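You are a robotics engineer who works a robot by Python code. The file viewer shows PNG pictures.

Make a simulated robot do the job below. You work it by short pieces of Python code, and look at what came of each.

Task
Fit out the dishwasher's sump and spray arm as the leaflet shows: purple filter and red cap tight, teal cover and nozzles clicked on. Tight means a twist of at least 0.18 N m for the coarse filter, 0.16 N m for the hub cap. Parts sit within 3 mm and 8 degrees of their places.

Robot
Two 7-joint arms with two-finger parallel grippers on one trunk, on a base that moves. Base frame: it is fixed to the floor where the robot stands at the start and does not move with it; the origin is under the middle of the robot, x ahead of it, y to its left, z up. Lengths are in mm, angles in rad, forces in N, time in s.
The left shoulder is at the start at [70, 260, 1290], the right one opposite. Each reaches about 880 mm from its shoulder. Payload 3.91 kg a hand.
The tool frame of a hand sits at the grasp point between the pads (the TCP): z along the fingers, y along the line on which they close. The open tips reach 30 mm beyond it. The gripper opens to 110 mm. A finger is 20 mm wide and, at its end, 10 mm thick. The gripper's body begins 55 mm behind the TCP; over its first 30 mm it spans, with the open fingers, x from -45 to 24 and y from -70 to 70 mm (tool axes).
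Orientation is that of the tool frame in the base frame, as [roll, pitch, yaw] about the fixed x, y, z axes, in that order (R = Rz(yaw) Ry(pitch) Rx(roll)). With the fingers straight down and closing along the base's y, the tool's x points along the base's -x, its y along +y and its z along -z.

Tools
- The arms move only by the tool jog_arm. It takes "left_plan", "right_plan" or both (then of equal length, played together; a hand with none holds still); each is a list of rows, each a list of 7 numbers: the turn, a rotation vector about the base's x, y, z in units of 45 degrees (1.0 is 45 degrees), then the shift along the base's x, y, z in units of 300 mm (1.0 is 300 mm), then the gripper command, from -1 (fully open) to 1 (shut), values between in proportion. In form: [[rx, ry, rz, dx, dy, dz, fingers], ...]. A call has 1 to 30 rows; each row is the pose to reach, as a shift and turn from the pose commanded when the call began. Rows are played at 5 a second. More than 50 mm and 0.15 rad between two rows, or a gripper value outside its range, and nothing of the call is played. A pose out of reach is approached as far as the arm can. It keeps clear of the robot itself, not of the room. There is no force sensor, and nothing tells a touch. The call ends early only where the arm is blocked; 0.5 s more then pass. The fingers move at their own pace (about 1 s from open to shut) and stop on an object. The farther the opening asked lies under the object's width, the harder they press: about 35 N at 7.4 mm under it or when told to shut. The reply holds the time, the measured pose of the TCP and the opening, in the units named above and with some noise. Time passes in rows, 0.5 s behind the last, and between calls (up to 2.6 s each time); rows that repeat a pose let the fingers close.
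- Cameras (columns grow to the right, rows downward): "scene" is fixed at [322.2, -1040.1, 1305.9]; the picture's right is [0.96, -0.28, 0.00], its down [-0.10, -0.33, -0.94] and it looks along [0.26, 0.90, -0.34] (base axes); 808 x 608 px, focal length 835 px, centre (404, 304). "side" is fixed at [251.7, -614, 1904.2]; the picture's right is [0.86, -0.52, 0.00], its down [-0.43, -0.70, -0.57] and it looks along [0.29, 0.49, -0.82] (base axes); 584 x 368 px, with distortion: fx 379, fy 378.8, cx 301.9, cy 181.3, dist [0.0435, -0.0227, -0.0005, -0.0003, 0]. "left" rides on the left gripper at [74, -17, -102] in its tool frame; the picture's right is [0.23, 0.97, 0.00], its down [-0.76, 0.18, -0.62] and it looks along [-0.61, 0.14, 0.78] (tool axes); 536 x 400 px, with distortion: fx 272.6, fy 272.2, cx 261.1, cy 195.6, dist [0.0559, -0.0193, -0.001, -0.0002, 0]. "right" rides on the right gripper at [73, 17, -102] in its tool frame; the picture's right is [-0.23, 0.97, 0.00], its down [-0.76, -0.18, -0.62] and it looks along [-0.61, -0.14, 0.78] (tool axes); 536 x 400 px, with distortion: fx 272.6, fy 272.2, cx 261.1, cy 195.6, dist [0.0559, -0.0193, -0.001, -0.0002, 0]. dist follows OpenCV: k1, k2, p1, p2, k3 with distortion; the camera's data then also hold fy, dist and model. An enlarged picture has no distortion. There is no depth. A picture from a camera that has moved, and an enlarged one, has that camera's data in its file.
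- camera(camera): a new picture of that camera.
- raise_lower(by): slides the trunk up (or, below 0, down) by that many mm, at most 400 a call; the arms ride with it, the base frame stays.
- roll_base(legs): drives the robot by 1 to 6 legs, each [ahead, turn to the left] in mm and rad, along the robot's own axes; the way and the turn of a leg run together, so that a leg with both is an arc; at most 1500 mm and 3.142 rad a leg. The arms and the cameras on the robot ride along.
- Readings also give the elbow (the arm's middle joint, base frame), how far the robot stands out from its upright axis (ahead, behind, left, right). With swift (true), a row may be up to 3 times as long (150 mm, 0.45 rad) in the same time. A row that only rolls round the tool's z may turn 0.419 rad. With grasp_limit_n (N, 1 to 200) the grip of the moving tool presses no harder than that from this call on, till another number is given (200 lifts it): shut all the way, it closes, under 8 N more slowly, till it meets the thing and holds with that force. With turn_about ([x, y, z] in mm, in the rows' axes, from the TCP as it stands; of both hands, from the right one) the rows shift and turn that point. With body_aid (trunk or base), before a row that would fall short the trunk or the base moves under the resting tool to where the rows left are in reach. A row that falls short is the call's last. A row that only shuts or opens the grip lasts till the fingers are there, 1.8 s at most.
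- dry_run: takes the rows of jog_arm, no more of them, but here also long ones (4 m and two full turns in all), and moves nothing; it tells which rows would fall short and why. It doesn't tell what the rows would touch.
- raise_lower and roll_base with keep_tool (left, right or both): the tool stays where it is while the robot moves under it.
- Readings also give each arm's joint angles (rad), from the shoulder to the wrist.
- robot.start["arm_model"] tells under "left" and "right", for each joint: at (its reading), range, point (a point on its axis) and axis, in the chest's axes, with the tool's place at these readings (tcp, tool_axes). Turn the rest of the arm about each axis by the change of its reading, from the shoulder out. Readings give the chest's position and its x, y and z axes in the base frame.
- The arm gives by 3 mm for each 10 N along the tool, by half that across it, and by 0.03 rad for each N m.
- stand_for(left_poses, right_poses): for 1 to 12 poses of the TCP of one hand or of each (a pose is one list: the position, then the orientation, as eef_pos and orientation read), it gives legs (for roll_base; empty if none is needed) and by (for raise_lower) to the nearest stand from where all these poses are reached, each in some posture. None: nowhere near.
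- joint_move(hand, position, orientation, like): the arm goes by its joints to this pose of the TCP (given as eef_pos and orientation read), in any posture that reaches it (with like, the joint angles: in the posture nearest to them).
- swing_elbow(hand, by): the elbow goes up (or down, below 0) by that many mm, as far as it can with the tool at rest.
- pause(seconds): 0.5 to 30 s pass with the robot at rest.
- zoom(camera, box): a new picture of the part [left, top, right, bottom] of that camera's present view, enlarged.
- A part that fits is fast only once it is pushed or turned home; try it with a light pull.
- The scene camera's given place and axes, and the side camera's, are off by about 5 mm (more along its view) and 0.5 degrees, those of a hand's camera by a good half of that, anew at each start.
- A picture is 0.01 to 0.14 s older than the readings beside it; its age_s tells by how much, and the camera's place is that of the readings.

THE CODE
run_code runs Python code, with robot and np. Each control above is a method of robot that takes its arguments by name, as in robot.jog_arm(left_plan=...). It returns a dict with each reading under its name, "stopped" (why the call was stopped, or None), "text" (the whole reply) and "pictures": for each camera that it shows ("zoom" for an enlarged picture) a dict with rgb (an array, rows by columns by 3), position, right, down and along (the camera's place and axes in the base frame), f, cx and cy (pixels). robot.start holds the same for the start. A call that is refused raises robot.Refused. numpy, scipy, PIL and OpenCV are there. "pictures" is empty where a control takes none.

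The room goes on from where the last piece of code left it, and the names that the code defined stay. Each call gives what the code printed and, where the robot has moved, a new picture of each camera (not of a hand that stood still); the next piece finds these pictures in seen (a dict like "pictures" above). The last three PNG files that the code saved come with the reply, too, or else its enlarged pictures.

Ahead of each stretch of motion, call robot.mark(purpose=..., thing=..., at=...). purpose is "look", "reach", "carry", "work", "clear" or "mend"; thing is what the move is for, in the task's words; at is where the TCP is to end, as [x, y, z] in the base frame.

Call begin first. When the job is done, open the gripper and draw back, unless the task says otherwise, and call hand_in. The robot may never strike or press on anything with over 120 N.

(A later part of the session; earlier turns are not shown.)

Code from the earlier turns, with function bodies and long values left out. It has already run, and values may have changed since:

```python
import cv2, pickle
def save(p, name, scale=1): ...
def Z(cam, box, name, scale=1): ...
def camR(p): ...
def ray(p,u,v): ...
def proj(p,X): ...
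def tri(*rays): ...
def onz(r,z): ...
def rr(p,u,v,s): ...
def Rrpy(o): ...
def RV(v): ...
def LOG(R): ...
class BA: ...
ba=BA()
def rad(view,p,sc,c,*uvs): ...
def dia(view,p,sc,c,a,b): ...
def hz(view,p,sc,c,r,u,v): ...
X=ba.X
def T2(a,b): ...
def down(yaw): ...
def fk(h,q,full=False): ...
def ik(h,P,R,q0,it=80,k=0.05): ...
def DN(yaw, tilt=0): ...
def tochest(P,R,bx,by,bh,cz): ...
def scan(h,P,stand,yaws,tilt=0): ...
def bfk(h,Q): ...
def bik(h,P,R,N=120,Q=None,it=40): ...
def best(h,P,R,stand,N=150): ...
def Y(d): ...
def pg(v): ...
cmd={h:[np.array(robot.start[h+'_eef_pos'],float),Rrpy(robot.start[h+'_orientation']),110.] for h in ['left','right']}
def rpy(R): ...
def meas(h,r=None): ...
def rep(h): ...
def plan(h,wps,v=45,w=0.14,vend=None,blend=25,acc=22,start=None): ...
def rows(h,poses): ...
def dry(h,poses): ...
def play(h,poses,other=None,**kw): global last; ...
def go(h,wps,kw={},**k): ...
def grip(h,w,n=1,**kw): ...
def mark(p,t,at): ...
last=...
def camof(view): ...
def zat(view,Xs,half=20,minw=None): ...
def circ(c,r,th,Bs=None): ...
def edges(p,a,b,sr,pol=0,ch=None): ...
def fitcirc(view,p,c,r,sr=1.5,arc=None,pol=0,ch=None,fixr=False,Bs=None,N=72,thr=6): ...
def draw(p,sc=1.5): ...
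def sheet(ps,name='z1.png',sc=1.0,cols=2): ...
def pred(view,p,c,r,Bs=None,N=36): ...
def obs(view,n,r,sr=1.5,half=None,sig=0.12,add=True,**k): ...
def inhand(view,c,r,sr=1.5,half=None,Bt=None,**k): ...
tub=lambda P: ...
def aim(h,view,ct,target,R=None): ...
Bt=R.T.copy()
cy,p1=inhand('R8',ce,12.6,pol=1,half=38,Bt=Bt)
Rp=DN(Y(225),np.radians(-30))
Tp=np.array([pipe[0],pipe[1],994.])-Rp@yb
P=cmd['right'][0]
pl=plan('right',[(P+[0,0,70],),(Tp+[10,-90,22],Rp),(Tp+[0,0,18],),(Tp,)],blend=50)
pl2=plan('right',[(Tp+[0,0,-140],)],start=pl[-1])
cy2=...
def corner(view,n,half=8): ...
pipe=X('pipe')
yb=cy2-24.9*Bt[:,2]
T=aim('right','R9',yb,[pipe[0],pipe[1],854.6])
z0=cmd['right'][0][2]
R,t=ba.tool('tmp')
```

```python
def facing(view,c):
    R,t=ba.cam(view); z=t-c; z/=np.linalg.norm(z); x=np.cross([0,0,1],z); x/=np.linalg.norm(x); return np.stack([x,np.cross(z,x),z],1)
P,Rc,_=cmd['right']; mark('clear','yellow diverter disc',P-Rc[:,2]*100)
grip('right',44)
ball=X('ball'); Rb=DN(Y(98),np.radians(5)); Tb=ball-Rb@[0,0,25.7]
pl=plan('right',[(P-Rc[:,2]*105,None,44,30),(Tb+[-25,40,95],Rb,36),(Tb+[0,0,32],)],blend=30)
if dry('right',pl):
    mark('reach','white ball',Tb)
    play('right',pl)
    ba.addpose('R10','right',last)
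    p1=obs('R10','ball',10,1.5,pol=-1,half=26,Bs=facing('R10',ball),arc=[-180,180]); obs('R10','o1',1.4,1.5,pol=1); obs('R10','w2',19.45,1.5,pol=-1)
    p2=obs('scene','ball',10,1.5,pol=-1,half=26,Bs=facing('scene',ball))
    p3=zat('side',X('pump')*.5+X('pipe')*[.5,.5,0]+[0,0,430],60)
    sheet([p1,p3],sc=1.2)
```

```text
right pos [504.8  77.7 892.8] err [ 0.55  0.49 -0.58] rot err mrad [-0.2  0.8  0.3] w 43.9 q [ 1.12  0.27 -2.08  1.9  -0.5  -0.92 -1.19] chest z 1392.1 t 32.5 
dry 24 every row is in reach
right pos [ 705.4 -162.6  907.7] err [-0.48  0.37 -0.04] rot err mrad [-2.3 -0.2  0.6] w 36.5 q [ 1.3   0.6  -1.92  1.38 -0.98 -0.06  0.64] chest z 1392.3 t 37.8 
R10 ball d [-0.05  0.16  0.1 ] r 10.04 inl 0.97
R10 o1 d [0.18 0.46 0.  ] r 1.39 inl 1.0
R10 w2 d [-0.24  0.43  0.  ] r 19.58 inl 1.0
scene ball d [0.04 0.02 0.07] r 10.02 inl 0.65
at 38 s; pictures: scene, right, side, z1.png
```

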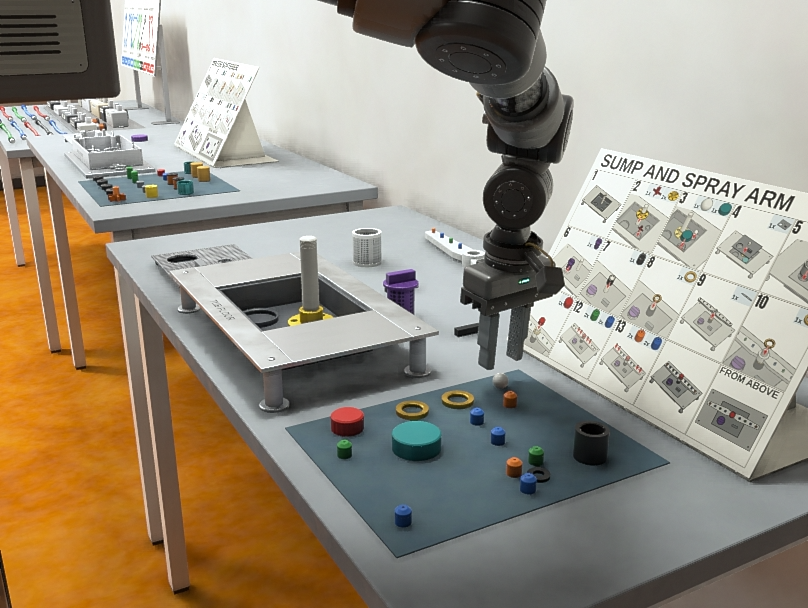

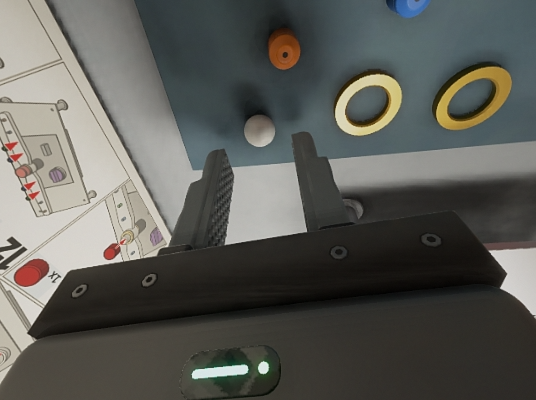

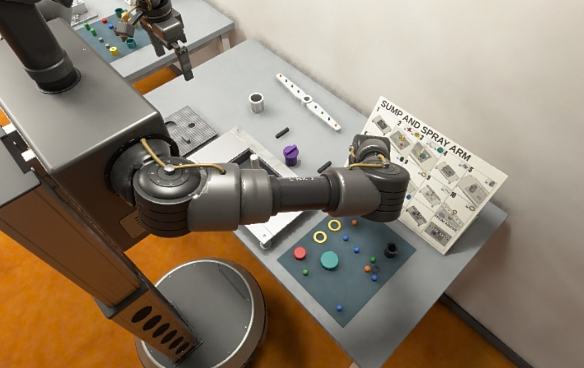

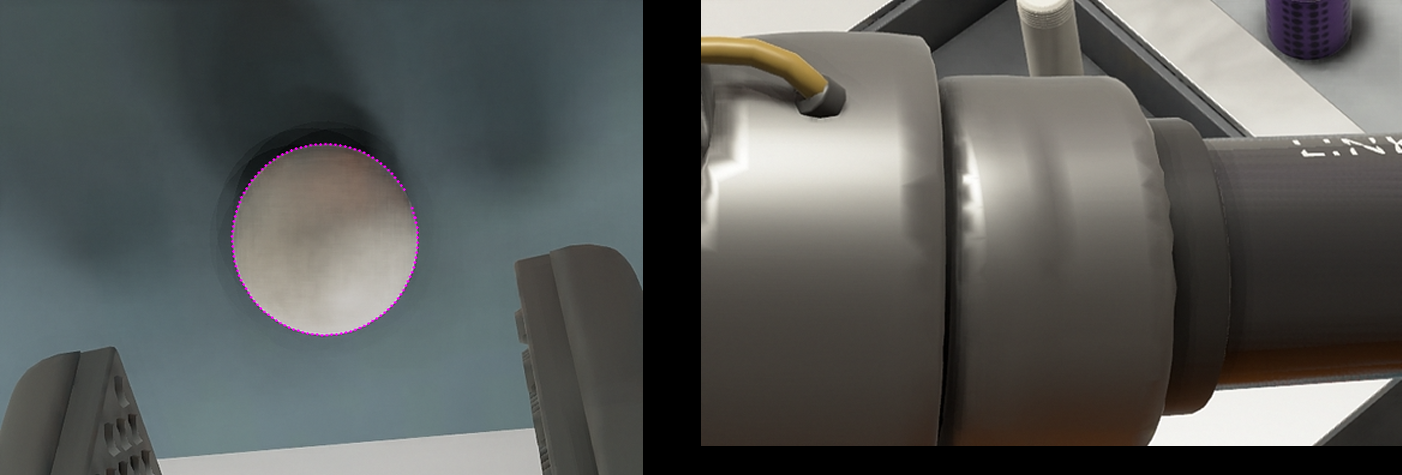

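```python
ba.solve(); ba.show('ball'); ball=X('ball')
T=aim('right','R10',[0,0,25.5],ball)
go('right',[(T,None,32)],v=14); grip('right',13)
ba.addpose('tmp','right',last); R,t=ba.tool('tmp'); ce=R.T@(ball-t); print(ce)
cb,p1=inhand('tmp',ce,10,pol=-1,half=22,Bt=R.T@facing('tmp',ball),arc=[50,130,230,310],fixr=True)
if last['right_gripper_width']>16:
    seat=X('seat'); Ts=np.array([seat[0],seat[1],884])-Rb@[0,0,25.5]; P=cmd['right'][0]
    pl=plan('right',[([P[0],P[1],975],),([Ts[0],Ts[1],975],),(Ts,None,None,25)],blend=40)
    if dry('right',pl):
        mark('carry','white ball',Ts-[0,0,15]); play('right',pl)
        ba.addpose('R11','right',last); R,t=ba.tool('R11')
        cb,p2=inhand('R11',cb,10,pol=-1,half=22,Bt=R.T@facing('R11',R@cb+t),arc=[50,130,230,310],fixr=True)
        pred('R11',p2,seat,13.5)
        sheet([p1,p2],sc=1.2)
```

```text
rms 0.49 worst [(('side', 'sp'), np.float64(1.7)), (('R0', 'teal'), np.float64(1.7)), (('L0', 'c2'), np.float64(-1.6)), (('R0', 'g2'), np.float64(1.6)), (('side', 'mFR'), np.float64(-1.6)), (('cam', 'right'), np.float64(-1.5))]
x:ball [ 705.   -161.21  850.45] +- [0.29 0.41 0.54]
right pos [ 706.2 -163.4  876. ] err [-0.15  0.   -0.25] rot err mrad [-1.2  2.3  0.8] w 31.7 q [ 1.24  0.57 -1.93  1.29 -0.94 -0.05  0.59] chest z 1392.3 t 38.8 
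right pos [ 705.7 -163.5  875.6] err [-0.65 -0.1  -0.65] rot err mrad [-1.2  2.3  0.8] w 18.7 q [ 1.24  0.57 -1.93  1.28 -0.94 -0.05  0.58] chest z 1392.2 t 40.0 
[-0.19 -0.21 25.27]
in hand [-0.55 -0.1  25.07] r 10 inl 0.67
dry 13 every row is in reach
right pos [536.5  24.4 909.1] err [-0.57  1.1  -0.3 ] rot err mrad [-1.2  2.3  0.8] w 18.7 q [ 1.23  0.24 -1.91  1.73 -1.12 -0.37  1.3 ] chest z 1392.5 t 43.1 
in hand [-0.57 -0.14 25.05] r 10 inl 0.5
at 43 s; pictures: scene, right, side, z1.png
```

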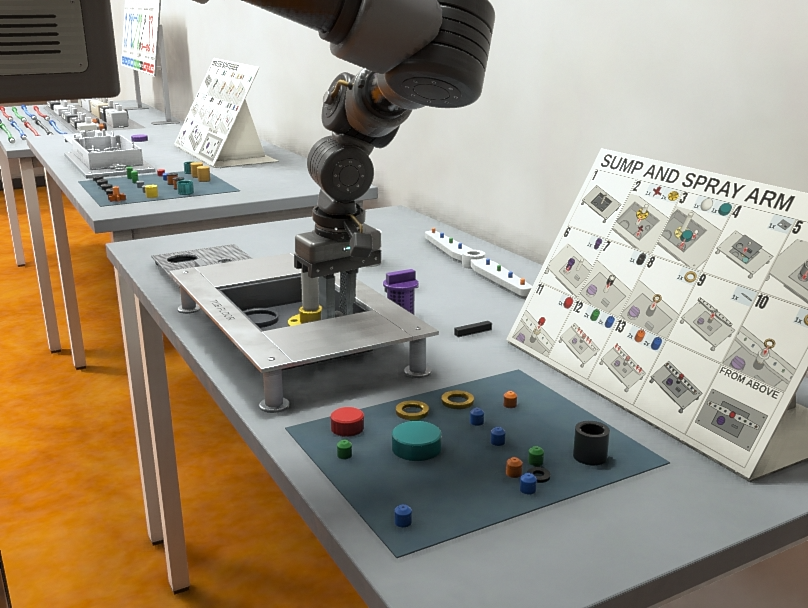

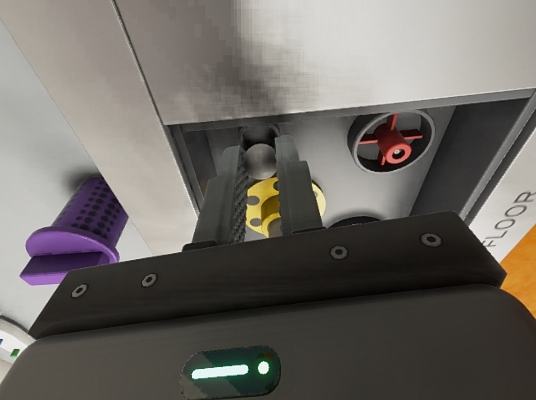

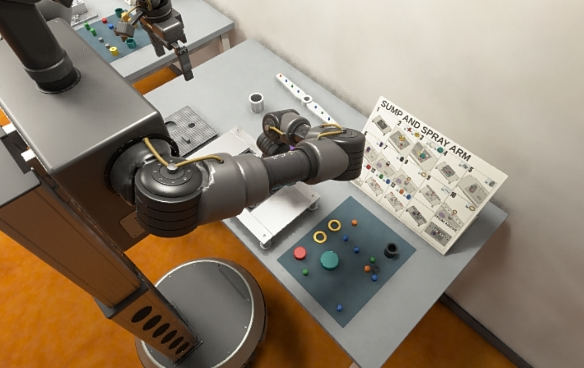

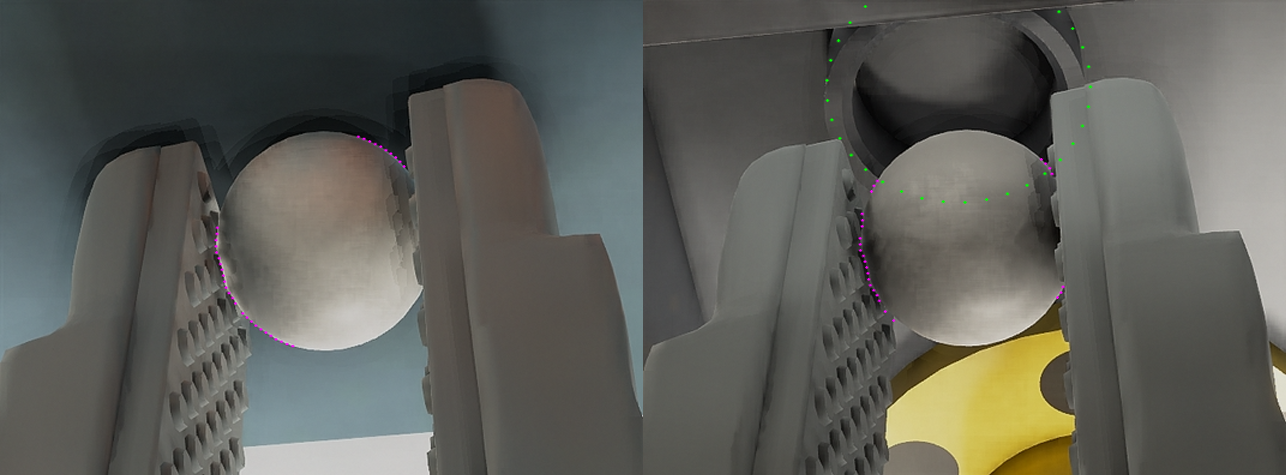

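```python
pp=obs('R11','pump',23.3,1.0,pol=-1,arc=[-60,60,100,260],half=30,add=False)
ba.val['x:impS']=X('pump')*[1,1,0]+[0,0,878.3]; pi_=obs('R11','impS',3.55,1.5,pol=1,half=14,add=False); del ba.val['x:impS']
T=aim('right','R11',cb,[seat[0],seat[1],868.8])
go('right',[(T,)],v=7); mark('clear','white ball',T+[0,0,80]); grip('right',25)
ba.addpose('tmp','right',last); p1=zat('tmp',seat+[0,0,3],25); pred('tmp',p1,seat*[1,1,0]+[0,0,864],10,facing('tmp',seat))
teal=X('teal'); Rt_=DN(Y(55)); Tt=np.array([teal[0],teal[1],teal[2]-10+30])
pl=plan('right',[(T+[0,0,75],None,28,35),(Tt+[0,20,88],Rt_,70),(Tt+[0,0,32],)],blend=35)
if dry('right',pl):
    mark('reach','teal cover',Tt); play('right',pl)
    ba.addpose('R12','right',last)
    p2=obs('R12','teal',25.5,1.2,half=34); obs('R12','w1',19.45,1.5,pol=-1); obs('R12','g1',1.4,1.5,pol=1);obs('R12','b1',1.4,1.5,pol=1); obs('scene','teal',25.5,1.0)
    sheet([pp,p1,p2],sc=1.0,cols=3)
```

```text
R11 pump d [-0.05  1.07  0.  ] r 23.37 inl 0.7
R11 impS d [0.14 1.25 0.  ] r 3.58 inl 0.9
right pos [536.8  23.  894.3] err [-0.94  1.31  0.29] rot err mrad [-0.5  0.5  0.6] w 18.7 q [ 1.2   0.24 -1.92  1.69 -1.09 -0.38  1.26] chest z 1392.5 t 44.1 
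right pos [537.6  20.8 895. ] err [-0.14 -0.89  0.99] rot err mrad [-1.  -1.   0.5] w 25.4 q [ 1.2   0.24 -1.92  1.7  -1.09 -0.38  1.26] chest z 1392.5 t 44.9 
dry 12 every row is in reach
right pos [ 559.1 -274.2  911.3] err [-0.3   0.23 -0.72] rot err mrad [-1.2 -0.2  2. ] w 70.3 q [ 1.21  0.99 -1.94  1.97 -1.   -0.42  1.49] chest z 1388.5 t 47.9 
R12 teal d [0.43 1.07 0.  ] r 25.59 inl 0.69
R12 w1 d [-0.4   0.39  0.  ] r 19.44 inl 1.0
R12 g1 d [-0.19  0.7   0.  ] r 1.39 inl 1.0
R12 b1 d [-0.67  0.46  0.  ] r 1.37 inl 1.0
scene teal d [0.64 1.02 0.  ] r 25.42 inl 0.82
at 48 s; pictures: scene, right, side, z1.png
```

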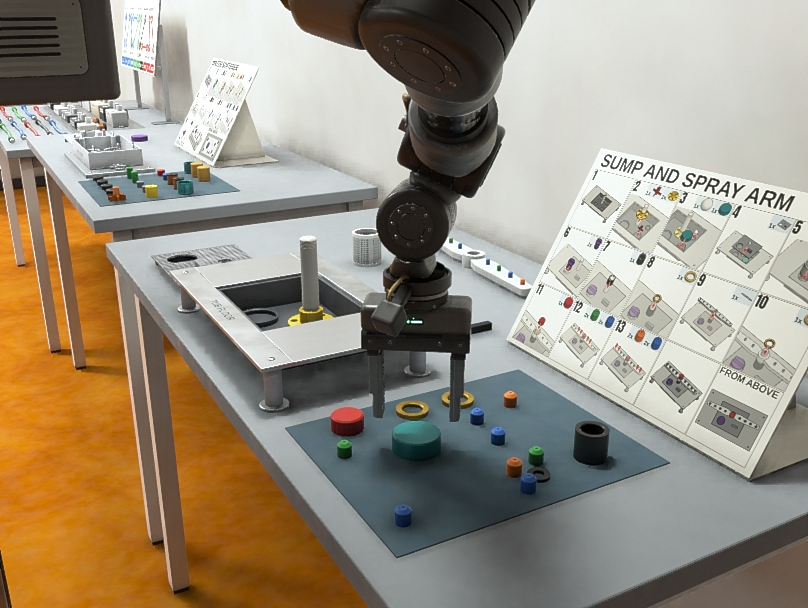

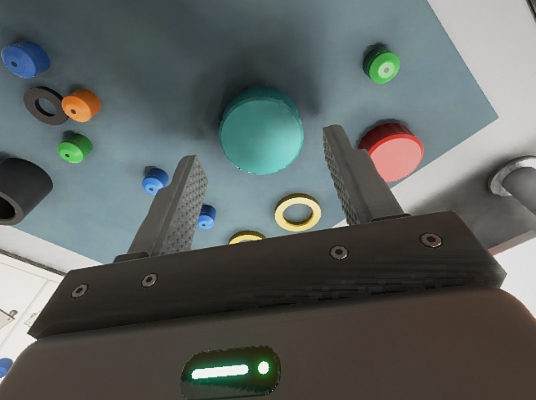

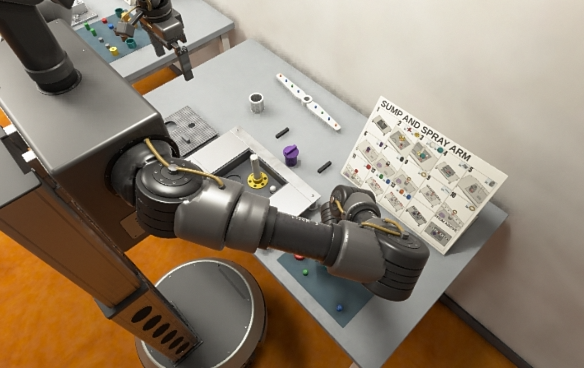

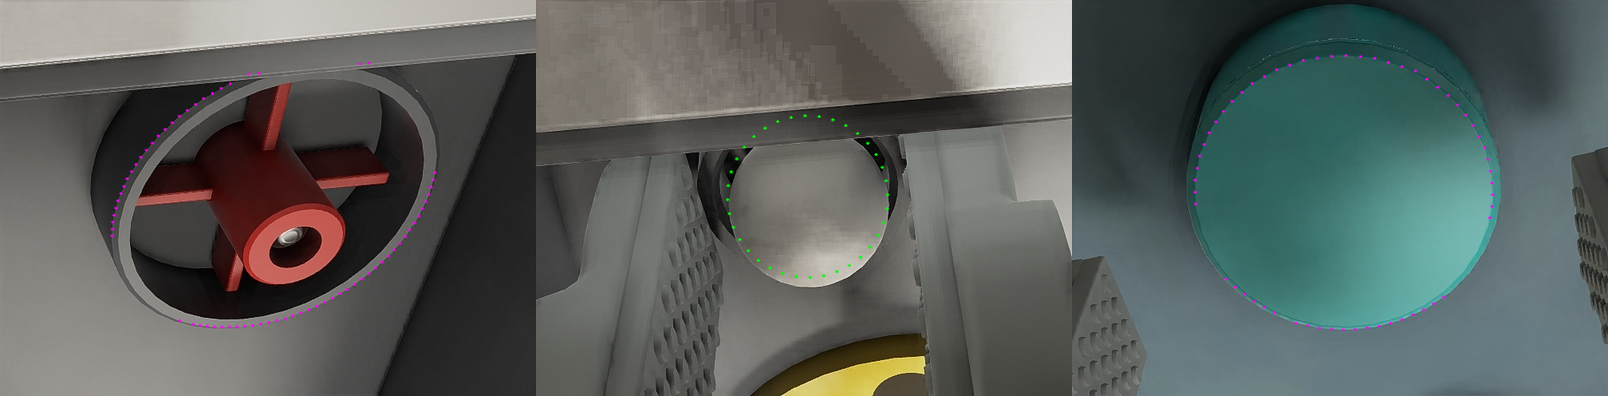

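```python
ba.solve(); ba.show('teal','R12'); teal=X('teal')
T=aim('right','R12',[0,0,20],teal)
go('right',[(T,None,66)],v=14); grip('right',0)
ba.addpose('R13','right',last); obs('R13','g1',1.4,1.5,pol=1); obs('R13','b3',1.4,1.5,pol=1); obs('R13','o2',1.4,1.5,pol=1); obs('R13','g2',1.4,1.5,pol=1); ba.solve()
R,t=ba.tool('R13'); ce=R.T@(teal-t); print(ce); Bt=R.T.copy()
ct,p1=inhand('R13',[ce[0],0,ce[2]],25.5,sr=0.8,half=32,arc=[-60,60,120,240],fixr=True)
pump=X('pump'); Rq=DN(Y(47)); Tq=np.array([pump[0],pump[1],912])-Rq@(ct+[0,0,20]); P=cmd['right'][0]
pl=plan('right',[([P[0],P[1],975],),([Tq[0],Tq[1],980],Rq),(Tq,None,None,25)],blend=40)
pl2=plan('right',[(Tq+[0,0,-60],)],start=pl[-1])
if dry('right',pl+pl2):
    mark('carry','teal cover',Tq-[0,0,50]); play('right',pl)
    ba.addpose('R14','right',last); R,t=ba.tool('R14')
    ct2,p2=inhand('R14',ct,25.5,sr=0.8,half=40,arc=[-60,60,120,240],fixr=True)
    p3=obs('R14','pump',23.3,1.2,pol=-1,arc=[-90,90],half=30,add=False)
    sheet([p1,p2,p3],sc=1.0,cols=3)
```

```text
rms 0.5 worst [(('R0', 'teal'), np.float64(2.6)), (('side', 'teal'), np.float64(-1.9)), (('side', 'sp'), np.float64(1.8)), (('L0', 'c2'), np.float64(-1.6)), (('side', 'mFR'), np.float64(-1.6)), (('cam', 'right'), np.float64(-1.6))]
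x:teal [ 559.84 -274.03  860.31] +- [0.22 0.33 0.49]
p:R12 [ 0.11 -0.58  0.17  0.2  -1.07 -0.43] +- [0.24 0.26 0.28 1.39 1.34 1.11]
right pos [ 560.6 -273.7  880.6] err [ 0.6  -0.04 -0.27] rot err mrad [-0.3  1.9  2. ] w 66.6 q [ 1.14  0.96 -1.94  1.88 -0.93 -0.44  1.43] chest z 1388.5 t 49.7 
right pos [ 559.5 -272.5  880.4] err [-0.5   1.16 -0.47] rot err mrad [-0.3  1.9  2. ] w 52.5 q [ 1.14  0.96 -1.94  1.88 -0.93 -0.44  1.43] chest z 1388.5 t 50.7 
R13 g1 d [-0.07  0.32  0.  ] r 1.38 inl 1.0
R13 b3 no fit
R13 o2 d [-1.36  0.61  0.  ] r 1.37 inl 1.0
R13 g2 no fit
rms 0.5 worst [(('R0', 'teal'), np.float64(2.7)), (('side', 'teal'), np.float64(-1.9)), (('side', 'sp'), np.float64(1.8)), (('L0', 'c2'), np.float64(-1.6)), (('side', 'mFR'), np.float64(-1.6)), (('cam', 'right'), np.float64(-1.6))]
[ 0.9  -0.53 20.72]
in hand [ 0.95 -0.06 20.72] r 25.5 inl 0.8
dry 16 every row is in reach
right pos [456.1  16.5 951.2] err [-1.19 -0.36 -1.52] rot err mrad [-3.  -1.2  0.6] w 52.5 q [ 1.36  0.06 -2.06  2.04 -1.21 -0.41  2.7 ] chest z 1395.0 t 53.6 
in hand [ 0.86 -0.12 20.72] r 25.5 inl 0.81
R14 pump d [ 0.06 -1.16  0.  ] r 22.53 inl 0.58
at 54 s; pictures: scene, right, side, z1.png
```

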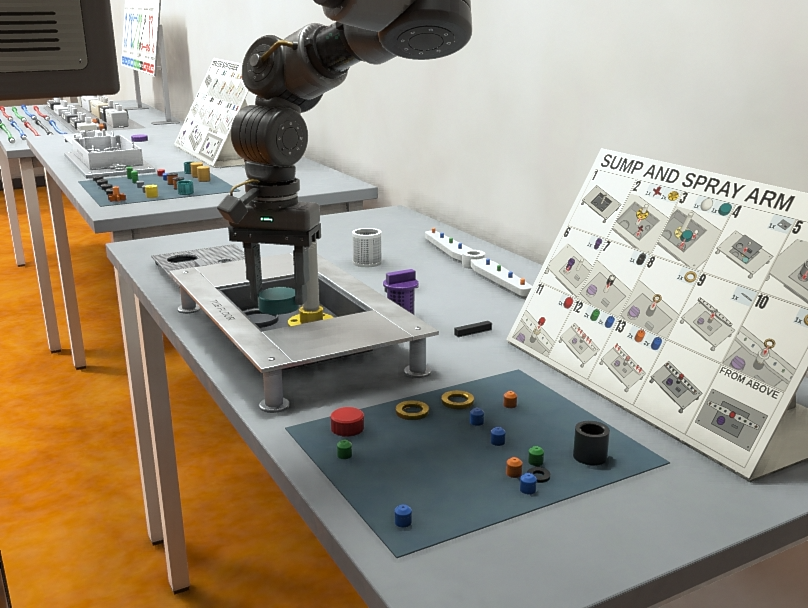

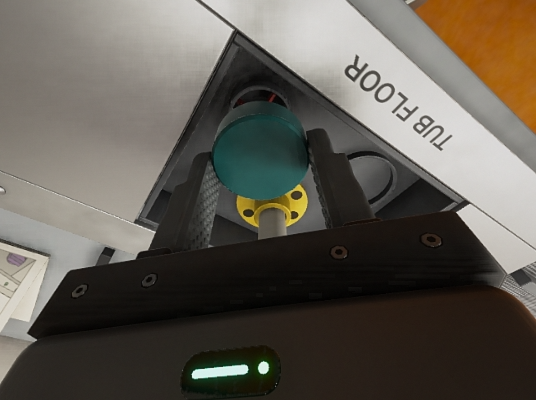

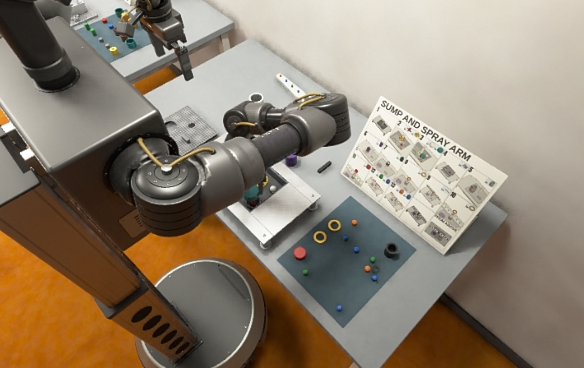

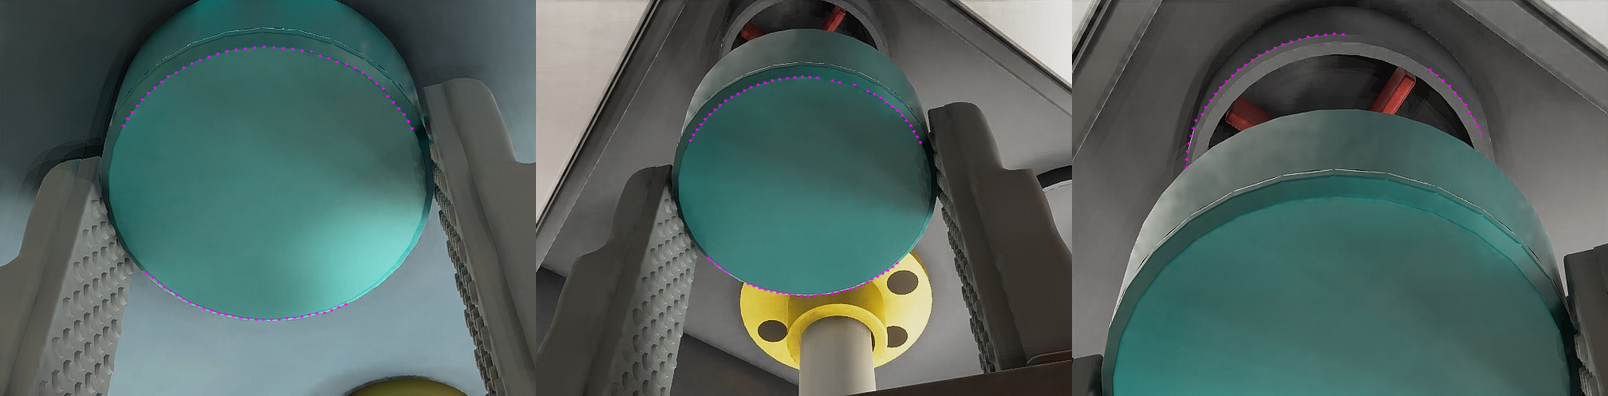

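```python
def held(view,pose,ct,r,sr=1.2,sig=0.15,Bt=None,half=None,add=True,**k):
    """see a held part's circle from a fixed camera, which ties the hand's pose to it"""
    R,t=ba.tool(pose); cw=R@np.array(ct,float)+t; p=zat(view,cw,half or r+6); f=fitcirc(view,p,cw,r,sr,Bs=R if Bt is None else R@Bt,**k)
    if f is None: print('held: no fit'); return p
    print('held',view,'d',f['c']-cw,'r',f['r'],'inl',f['inl'])
    if add and f['inl']>0.4: ba.addtool(view,pose,p,1,ct,f['uv'],sig)
    return p
p1=obs('R14','pump',20.93,1.5,pol=1,arc=[-65,65],half=26,fixr=True)
p2=held('scene','R14',ct2,25.5,fixr=True)
p3=corner('R14','c2')
ba.solve(); ba.show('pump','R14'); R,t=ba.tool('R14'); print('offset',R@(ct2+[0,0,20])+t-X('pump'),'axis',R@Bt[:,2]*1000)
sheet([p1,p2,p3],cols=3,sc=0.8)
```

```text
R14 pump d [ 0.23 -0.07  0.  ] r 20.93 inl 1.0
held scene d [ 0.19  3.99 -0.01] r 25.5 inl 0.61
rms 0.51 worst [(('R0', 'teal'), np.float64(2.6)), (('side', 'teal'), np.float64(-1.9)), (('R0', 'tool', (np.float64(-10.0), np.float64(55.0), np.float64(30.0))), np.float64(1.8)), (('side', 'sp'), np.float64(1.8)), (('pose', 'R0'), np.float64(-1.6)), (('R0', 'g2'), np.float64(1.6))]
x:pump [456.93  16.16 867.65] +- [0.25 0.33 0.6 ]
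p:R14 [-0.35 -0.01  0.77 -0.21  0.45 -0.  ] +- [0.24 0.31 0.33 1.47 1.43 1.5 ]
offset [-1.48 -0.62 43.6 ] axis [ -2.09   2.48 999.99]
at 54 s; pictures: z1.png
```

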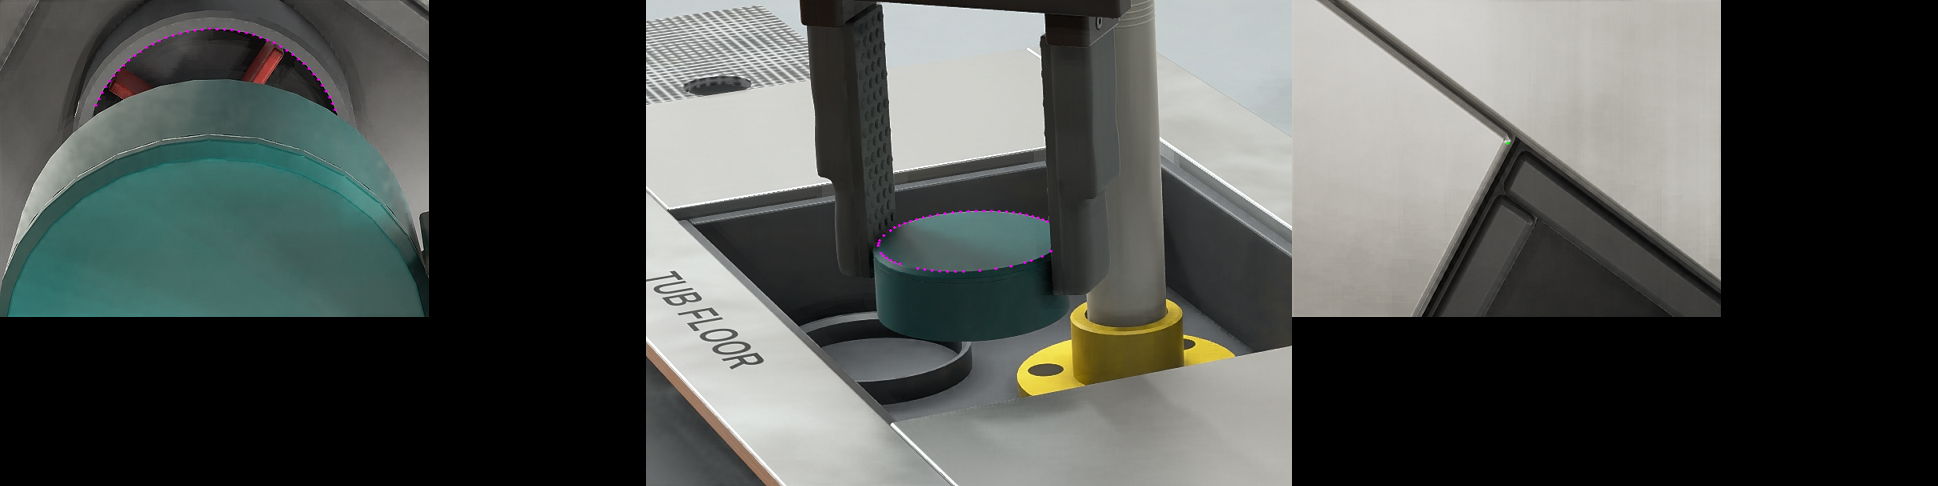

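```python
pump=X('pump'); cbt=ct2+[0,0,20]; T=aim('right','R14',cbt,[pump[0],pump[1],871])
go('right',[(T+[0,0,20],),(T,None,None,10)],v=16,blend=5)
ba.addpose('R15','right',last)
p2=held('scene','R15',ct2,25.5,fixr=True,arc=[70,290],sr=1.5)
ba.val['x:pumpB']=pump*[1,1,0]+[0,0,854]; p1=obs('R15','pumpB',23.3,1.5,arc=[-50,50],half=28,fixr=True,add=False); del ba.val['x:pumpB']
p3=corner('R15','c2')
R,t=ba.tool('R15'); print('offset',R@cbt+t-pump); pred('R15',p1,R@cbt+t,27,R)
sheet([p1,p3],sc=1.3); sheet([p2],'z2.png')
```

```text
right pos [458.7  18.4 911.6] err [-0.07  0.92 -0.87] rot err mrad [-3.  -1.2  0.6] w 52.5 q [ 1.28  0.07 -2.09  1.92 -1.16 -0.46  2.58] chest z 1395.0 t 54.9 
held scene d [-0.58 -1.    0.  ] r 25.5 inl 0.48
R15 pumpB d [0.43 0.55 0.  ] r 23.3 inl 0.45
offset [1.48 1.31 3.24]
at 55 s; pictures: scene, right, side, z1.png, z2.png
```

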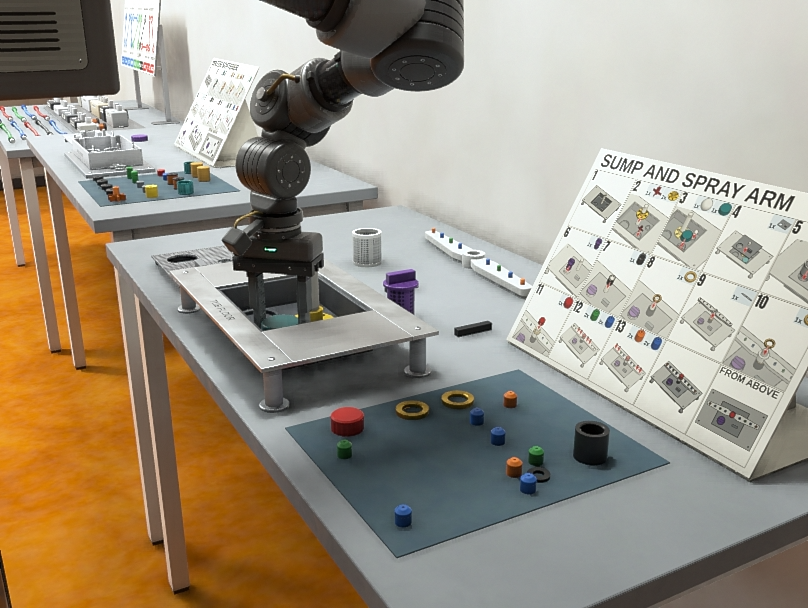

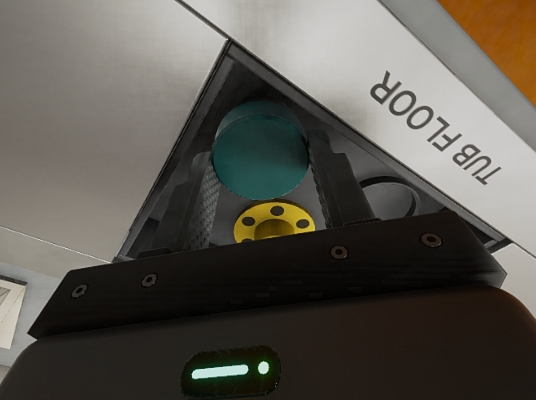

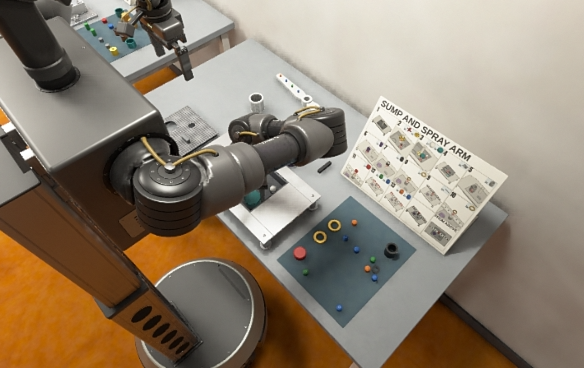

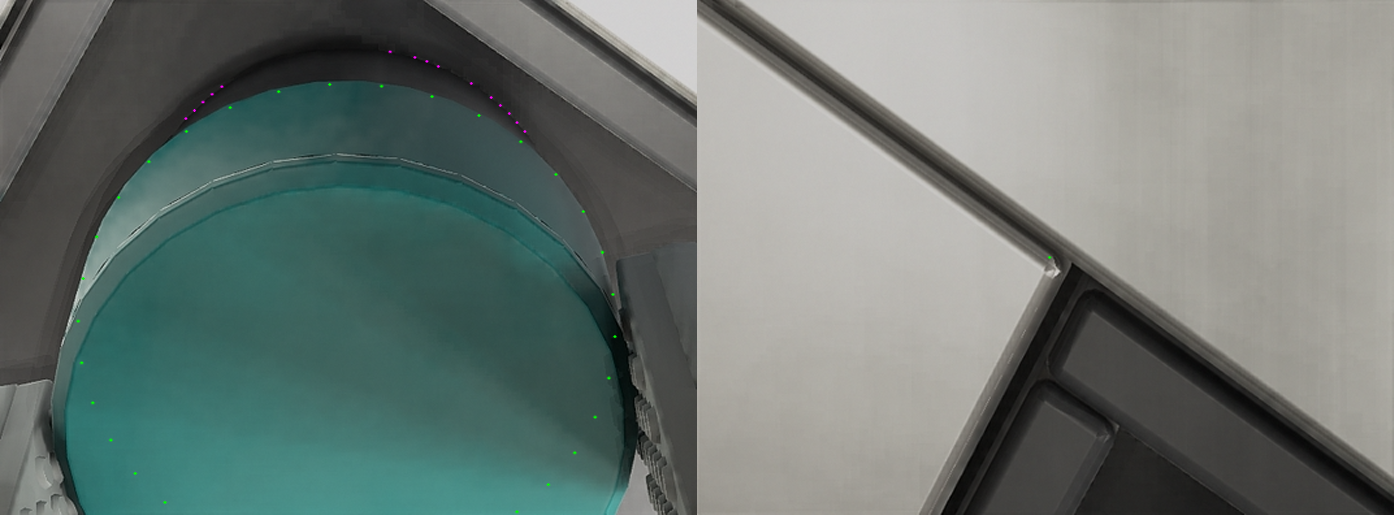

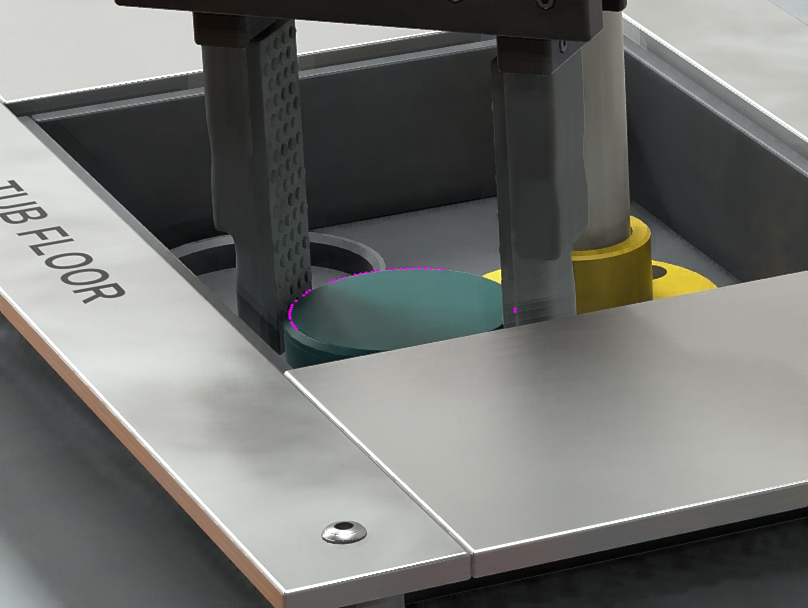

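```python
T=cmd['right'][0]+[-1.0,-0.65,0]
mark('work','teal cover',T-[0,0,14])
go('right',[(T-[0,0,1],None,None,2),(T-[0,0,10],None,None,3)],blend=0.5)
ba.addpose('tmp','right',last); c_,p2=inhand('tmp',ct2,25.5,sr=0.8,half=40,arc=[-60,60,120,240],fixr=True)
R,t=ba.tool('tmp'); print('cover bottom',R@cbt+t)
```

```text
right pos [458.3  17.7 904.2] err [0.53 0.87 1.73] rot err mrad [-3.  -1.2  0.6] w 52.5 q [ 1.26  0.07 -2.1   1.9  -1.14 -0.47  2.56] chest z 1395.1 t 56.0 
in hand [ 1.12 -0.38 20.72] r 25.5 inl 0.82
cover bottom [458.02  16.77 863.48]
at 56 s; pictures: scene, right, side, 195_zoom.png
```

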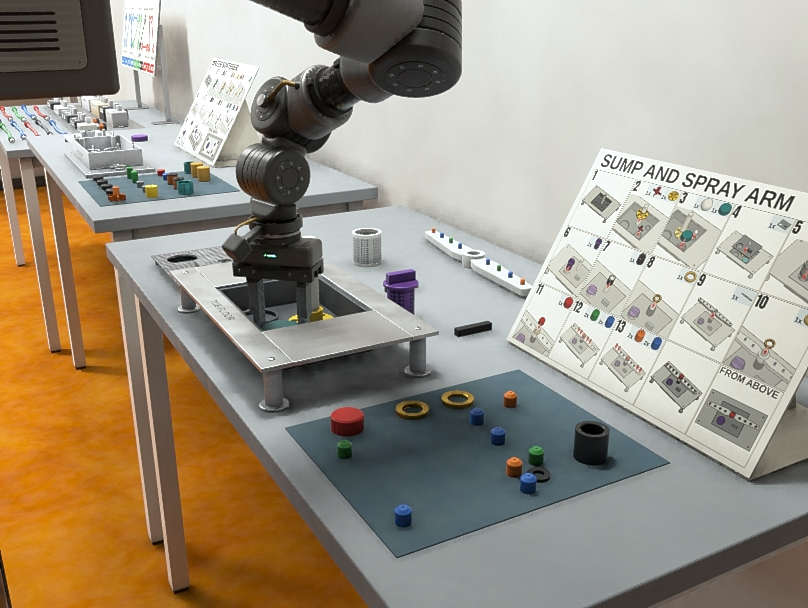

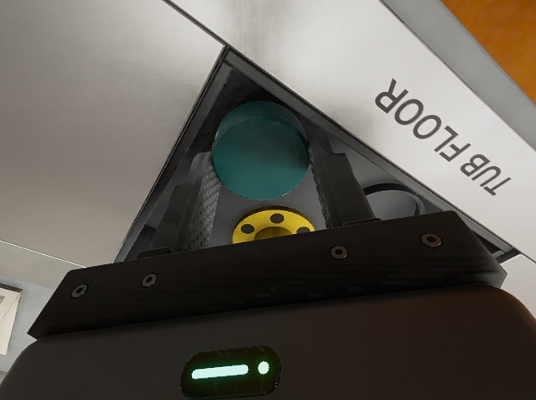

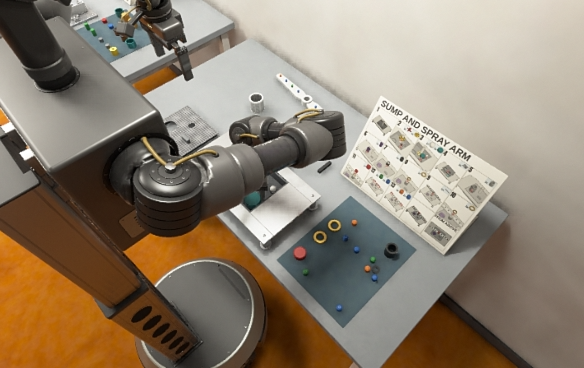

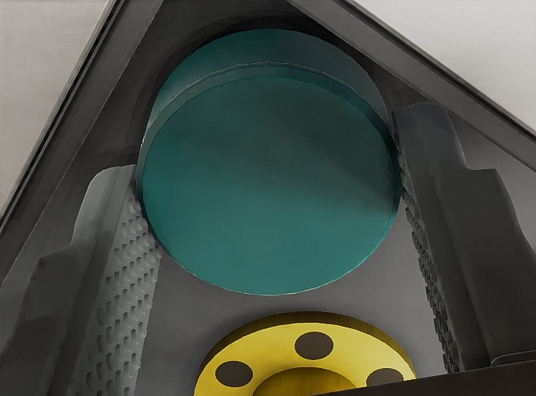

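```python
T=cmd['right'][0]+[-0.5,-0.4,-6]
go('right',[(T,None,None,2.5)])
ba.addpose('tmp','right',last); c_,p2=inhand('tmp',ct2,25.5,sr=0.8,half=40,arc=[-60,60,120,240],fixr=True)
R,t=ba.tool('tmp'); print('cover bottom',R@cbt+t)
p3=zat('scene',pump+[0,0,20],40); pred('scene',p3,pump*[1,1,0]+[0,0,881],25.5); sheet([p3])
```

```text
right pos [458.3  17.7 904.2] err [1.03 1.27 7.73] rot err mrad [-2.7 -2.6  1.6] w 52.5 q [ 1.26  0.07 -2.1   1.9  -1.14 -0.47  2.56] chest z 1394.9 t 56.8 
in hand [ 1.12 -0.38 20.72] r 25.5 inl 0.85
cover bottom [458.07  16.78 863.48]
at 57 s; pictures: scene, side, z1.png
```

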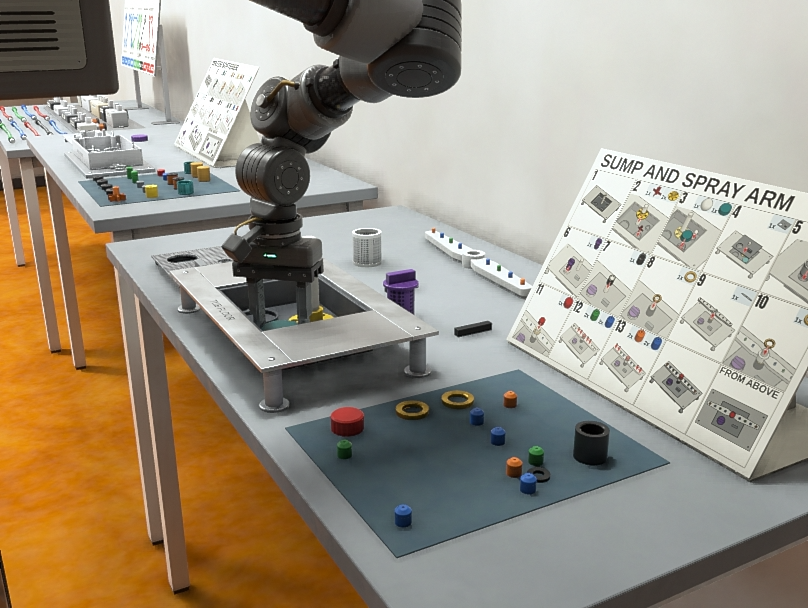

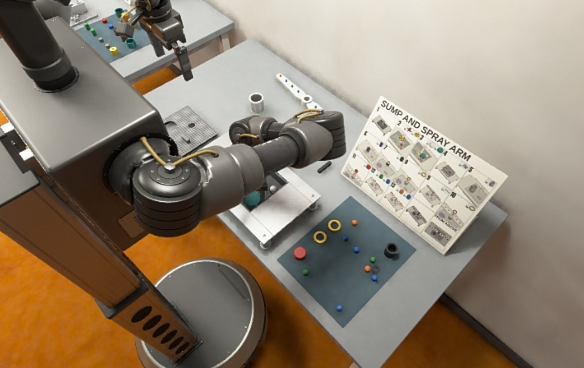

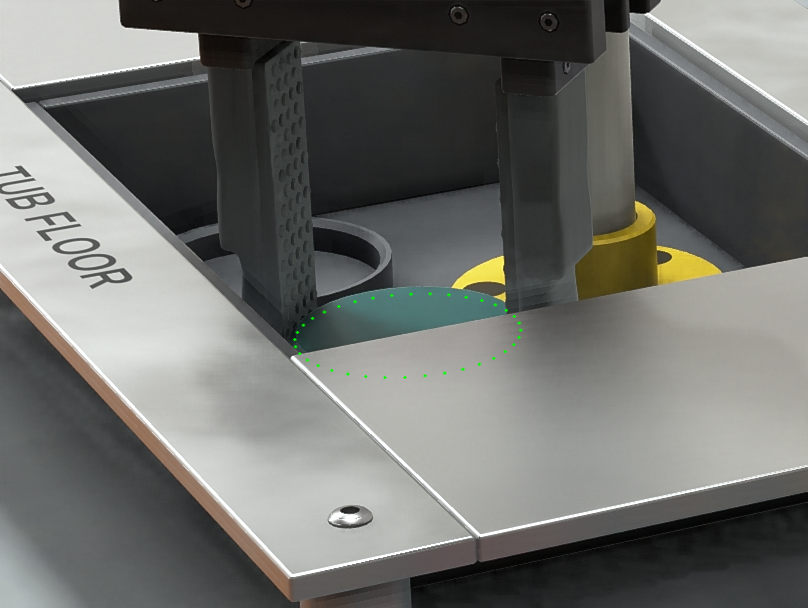

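```python
T=cmd['right'][0].copy(); T[2]=907.2; T[:2]+=[0.5,0.4]
go('right',[(T,None,None,4)])
ba.addpose('tmp','right',last); c_,p2=inhand('tmp',ct2,25.5,sr=0.8,half=40,arc=[-60,60,120,240],fixr=True)
p4=zat('scene',pump+[0,0,20],40); pred('scene',p4,pump*[1,1,0]+[0,0,881],25.5)
def shiftpx(a,b,box):
    l,t,r,bt=box; A_=cv2.cvtColor(a['rgb'],cv2.COLOR_RGB2GRAY).astype(np.float32); B_=cv2.cvtColor(b['rgb'],cv2.COLOR_RGB2GRAY).astype(np.float32)
    m=cv2.matchTemplate(B_[max(0,t-25):bt+25,max(0,l-25):r+25],A_[t:bt,l:r],cv2.TM_CCOEFF_NORMED); j,i=np.unravel_index(m.argmax(),m.shape)
    sub=lambda a,b,c:0.5*(a-c)/(a-2*b+c)
    try: di,dj=sub(*m[j,i-1:i+2]),sub(*m[j-1:j+2,i])
    except Exception: di=dj=0
    return np.array([i+di-min(25,l),j+dj-min(25,t)]),m.max()
print(shiftpx(p3,p4,[330,275,450,320]),shiftpx(p3,p4,[430,2,580,60]),p4['f']/1150,'px/mm')
sheet([p4],sc=0.7)
```

```text
right pos [458.4  17.6 904.2] err [ 0.63  0.77 -3.  ] rot err mrad [-3.9 -0.7 -0.4] w 52.5 q [ 1.27  0.07 -2.11  1.91 -1.14 -0.46  2.57] chest z 1391.5 t 57.7 
in hand [ 1.12 -0.37 20.72] r 25.5 inl 0.82
(array([-0.1 , -0.03]), np.float32(0.99388945)) (array([0.48, 0.05]), np.float32(0.9133725)) 4.329217391304348 px/mm
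at 58 s; pictures: scene, side, z1.png
```

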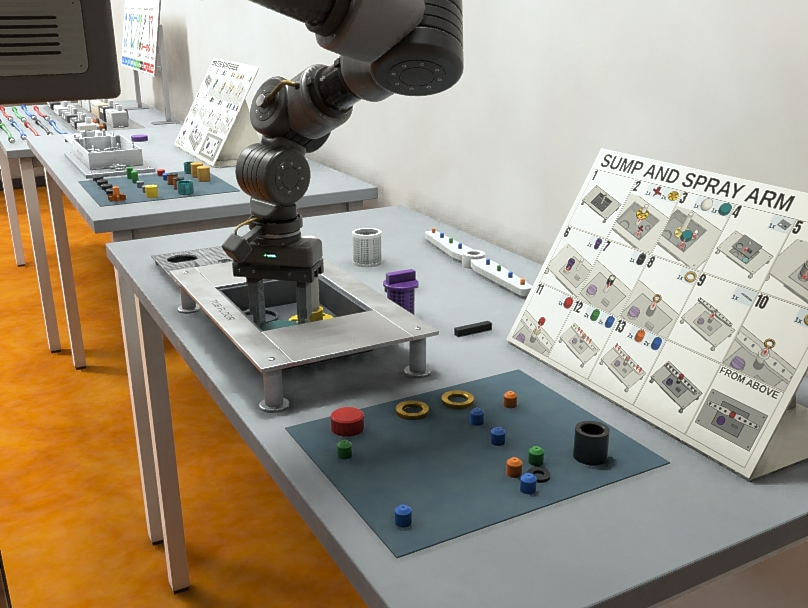

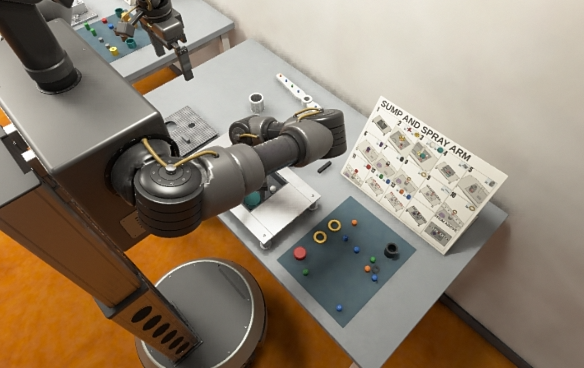

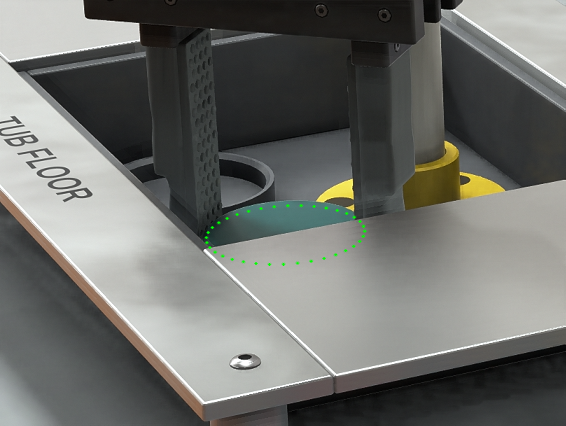

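```python
P=cmd['right'][0].copy(); mark('clear','teal cover',[P[0],P[1],985])
grip('right',58.5)
sp=X('sp'); hm=np.array([373.5,378.5,873.3]); ex=X('mFL')-X('mNL')+X('mFR')-X('mNR'); ey=X('mNL')-X('mNR')+X('mFL')-X('mFR')
am=(np.arctan2(ex[1],ex[0])+np.arctan2(-ey[0],ey[1]))/2; print(np.degrees(am))
plR=plan('right',[([P[0],P[1],985],None,58.5,30),([sp[0]-15,sp[1]+15,985],DN(Y(70)),54),([sp[0],sp[1],935],)],blend=40)
plL=plan('left',[([hm[0],hm[1],1000],DN(am+np.pi/2),34),([hm[0],hm[1],925],)],blend=40)
okR=dry('right',plR); okL=dry('left',plL)
if okR and okL:
    mark('reach','mesh filter plate',[hm[0],hm[1],888])
    play('left',plL,other=plR)
    ba.addpose('L2','left',last); ba.addpose('R16','right',last)
    p1=zat('L2',hm,30); p1['pred']=[ba.proj('L2',p1,[hm+RV([0,0,am])@[a,b,0] for a in(-6,6) for b in (-20,20)])]
    sheet([p1,corner('L2','mNR'),corner('L2','mFR'),zat('side',X('pump')*.5+X('pipe')*[.5,.5,0]+[0,0,430],80)],sc=1.2)
```

```text
right pos [457.6  16.4 907.7] err [-0.17 -0.43  0.5 ] rot err mrad [-3.9 -0.7 -0.4] w 58.8 q [ 1.28  0.07 -2.1   1.92 -1.14 -0.46  2.58] chest z 1391.1 t 58.2 
12.625419881917855
dry 16 every row is in reach
dry 15 left hand would fall short: row 2, 3, 4, 5, 6, 7, 8, 9, 10, 11, 12, 13, 14, 15 (row 2: joint 1, 3, 4 at its end (1 is at the shoulder); short by 6.0 mm and 0.017 rad; another posture of the arm reaches the last pose; with body_aid the robot looks for a place from which the rows are in reach)
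at 58 s; pictures: scene, right, side
```

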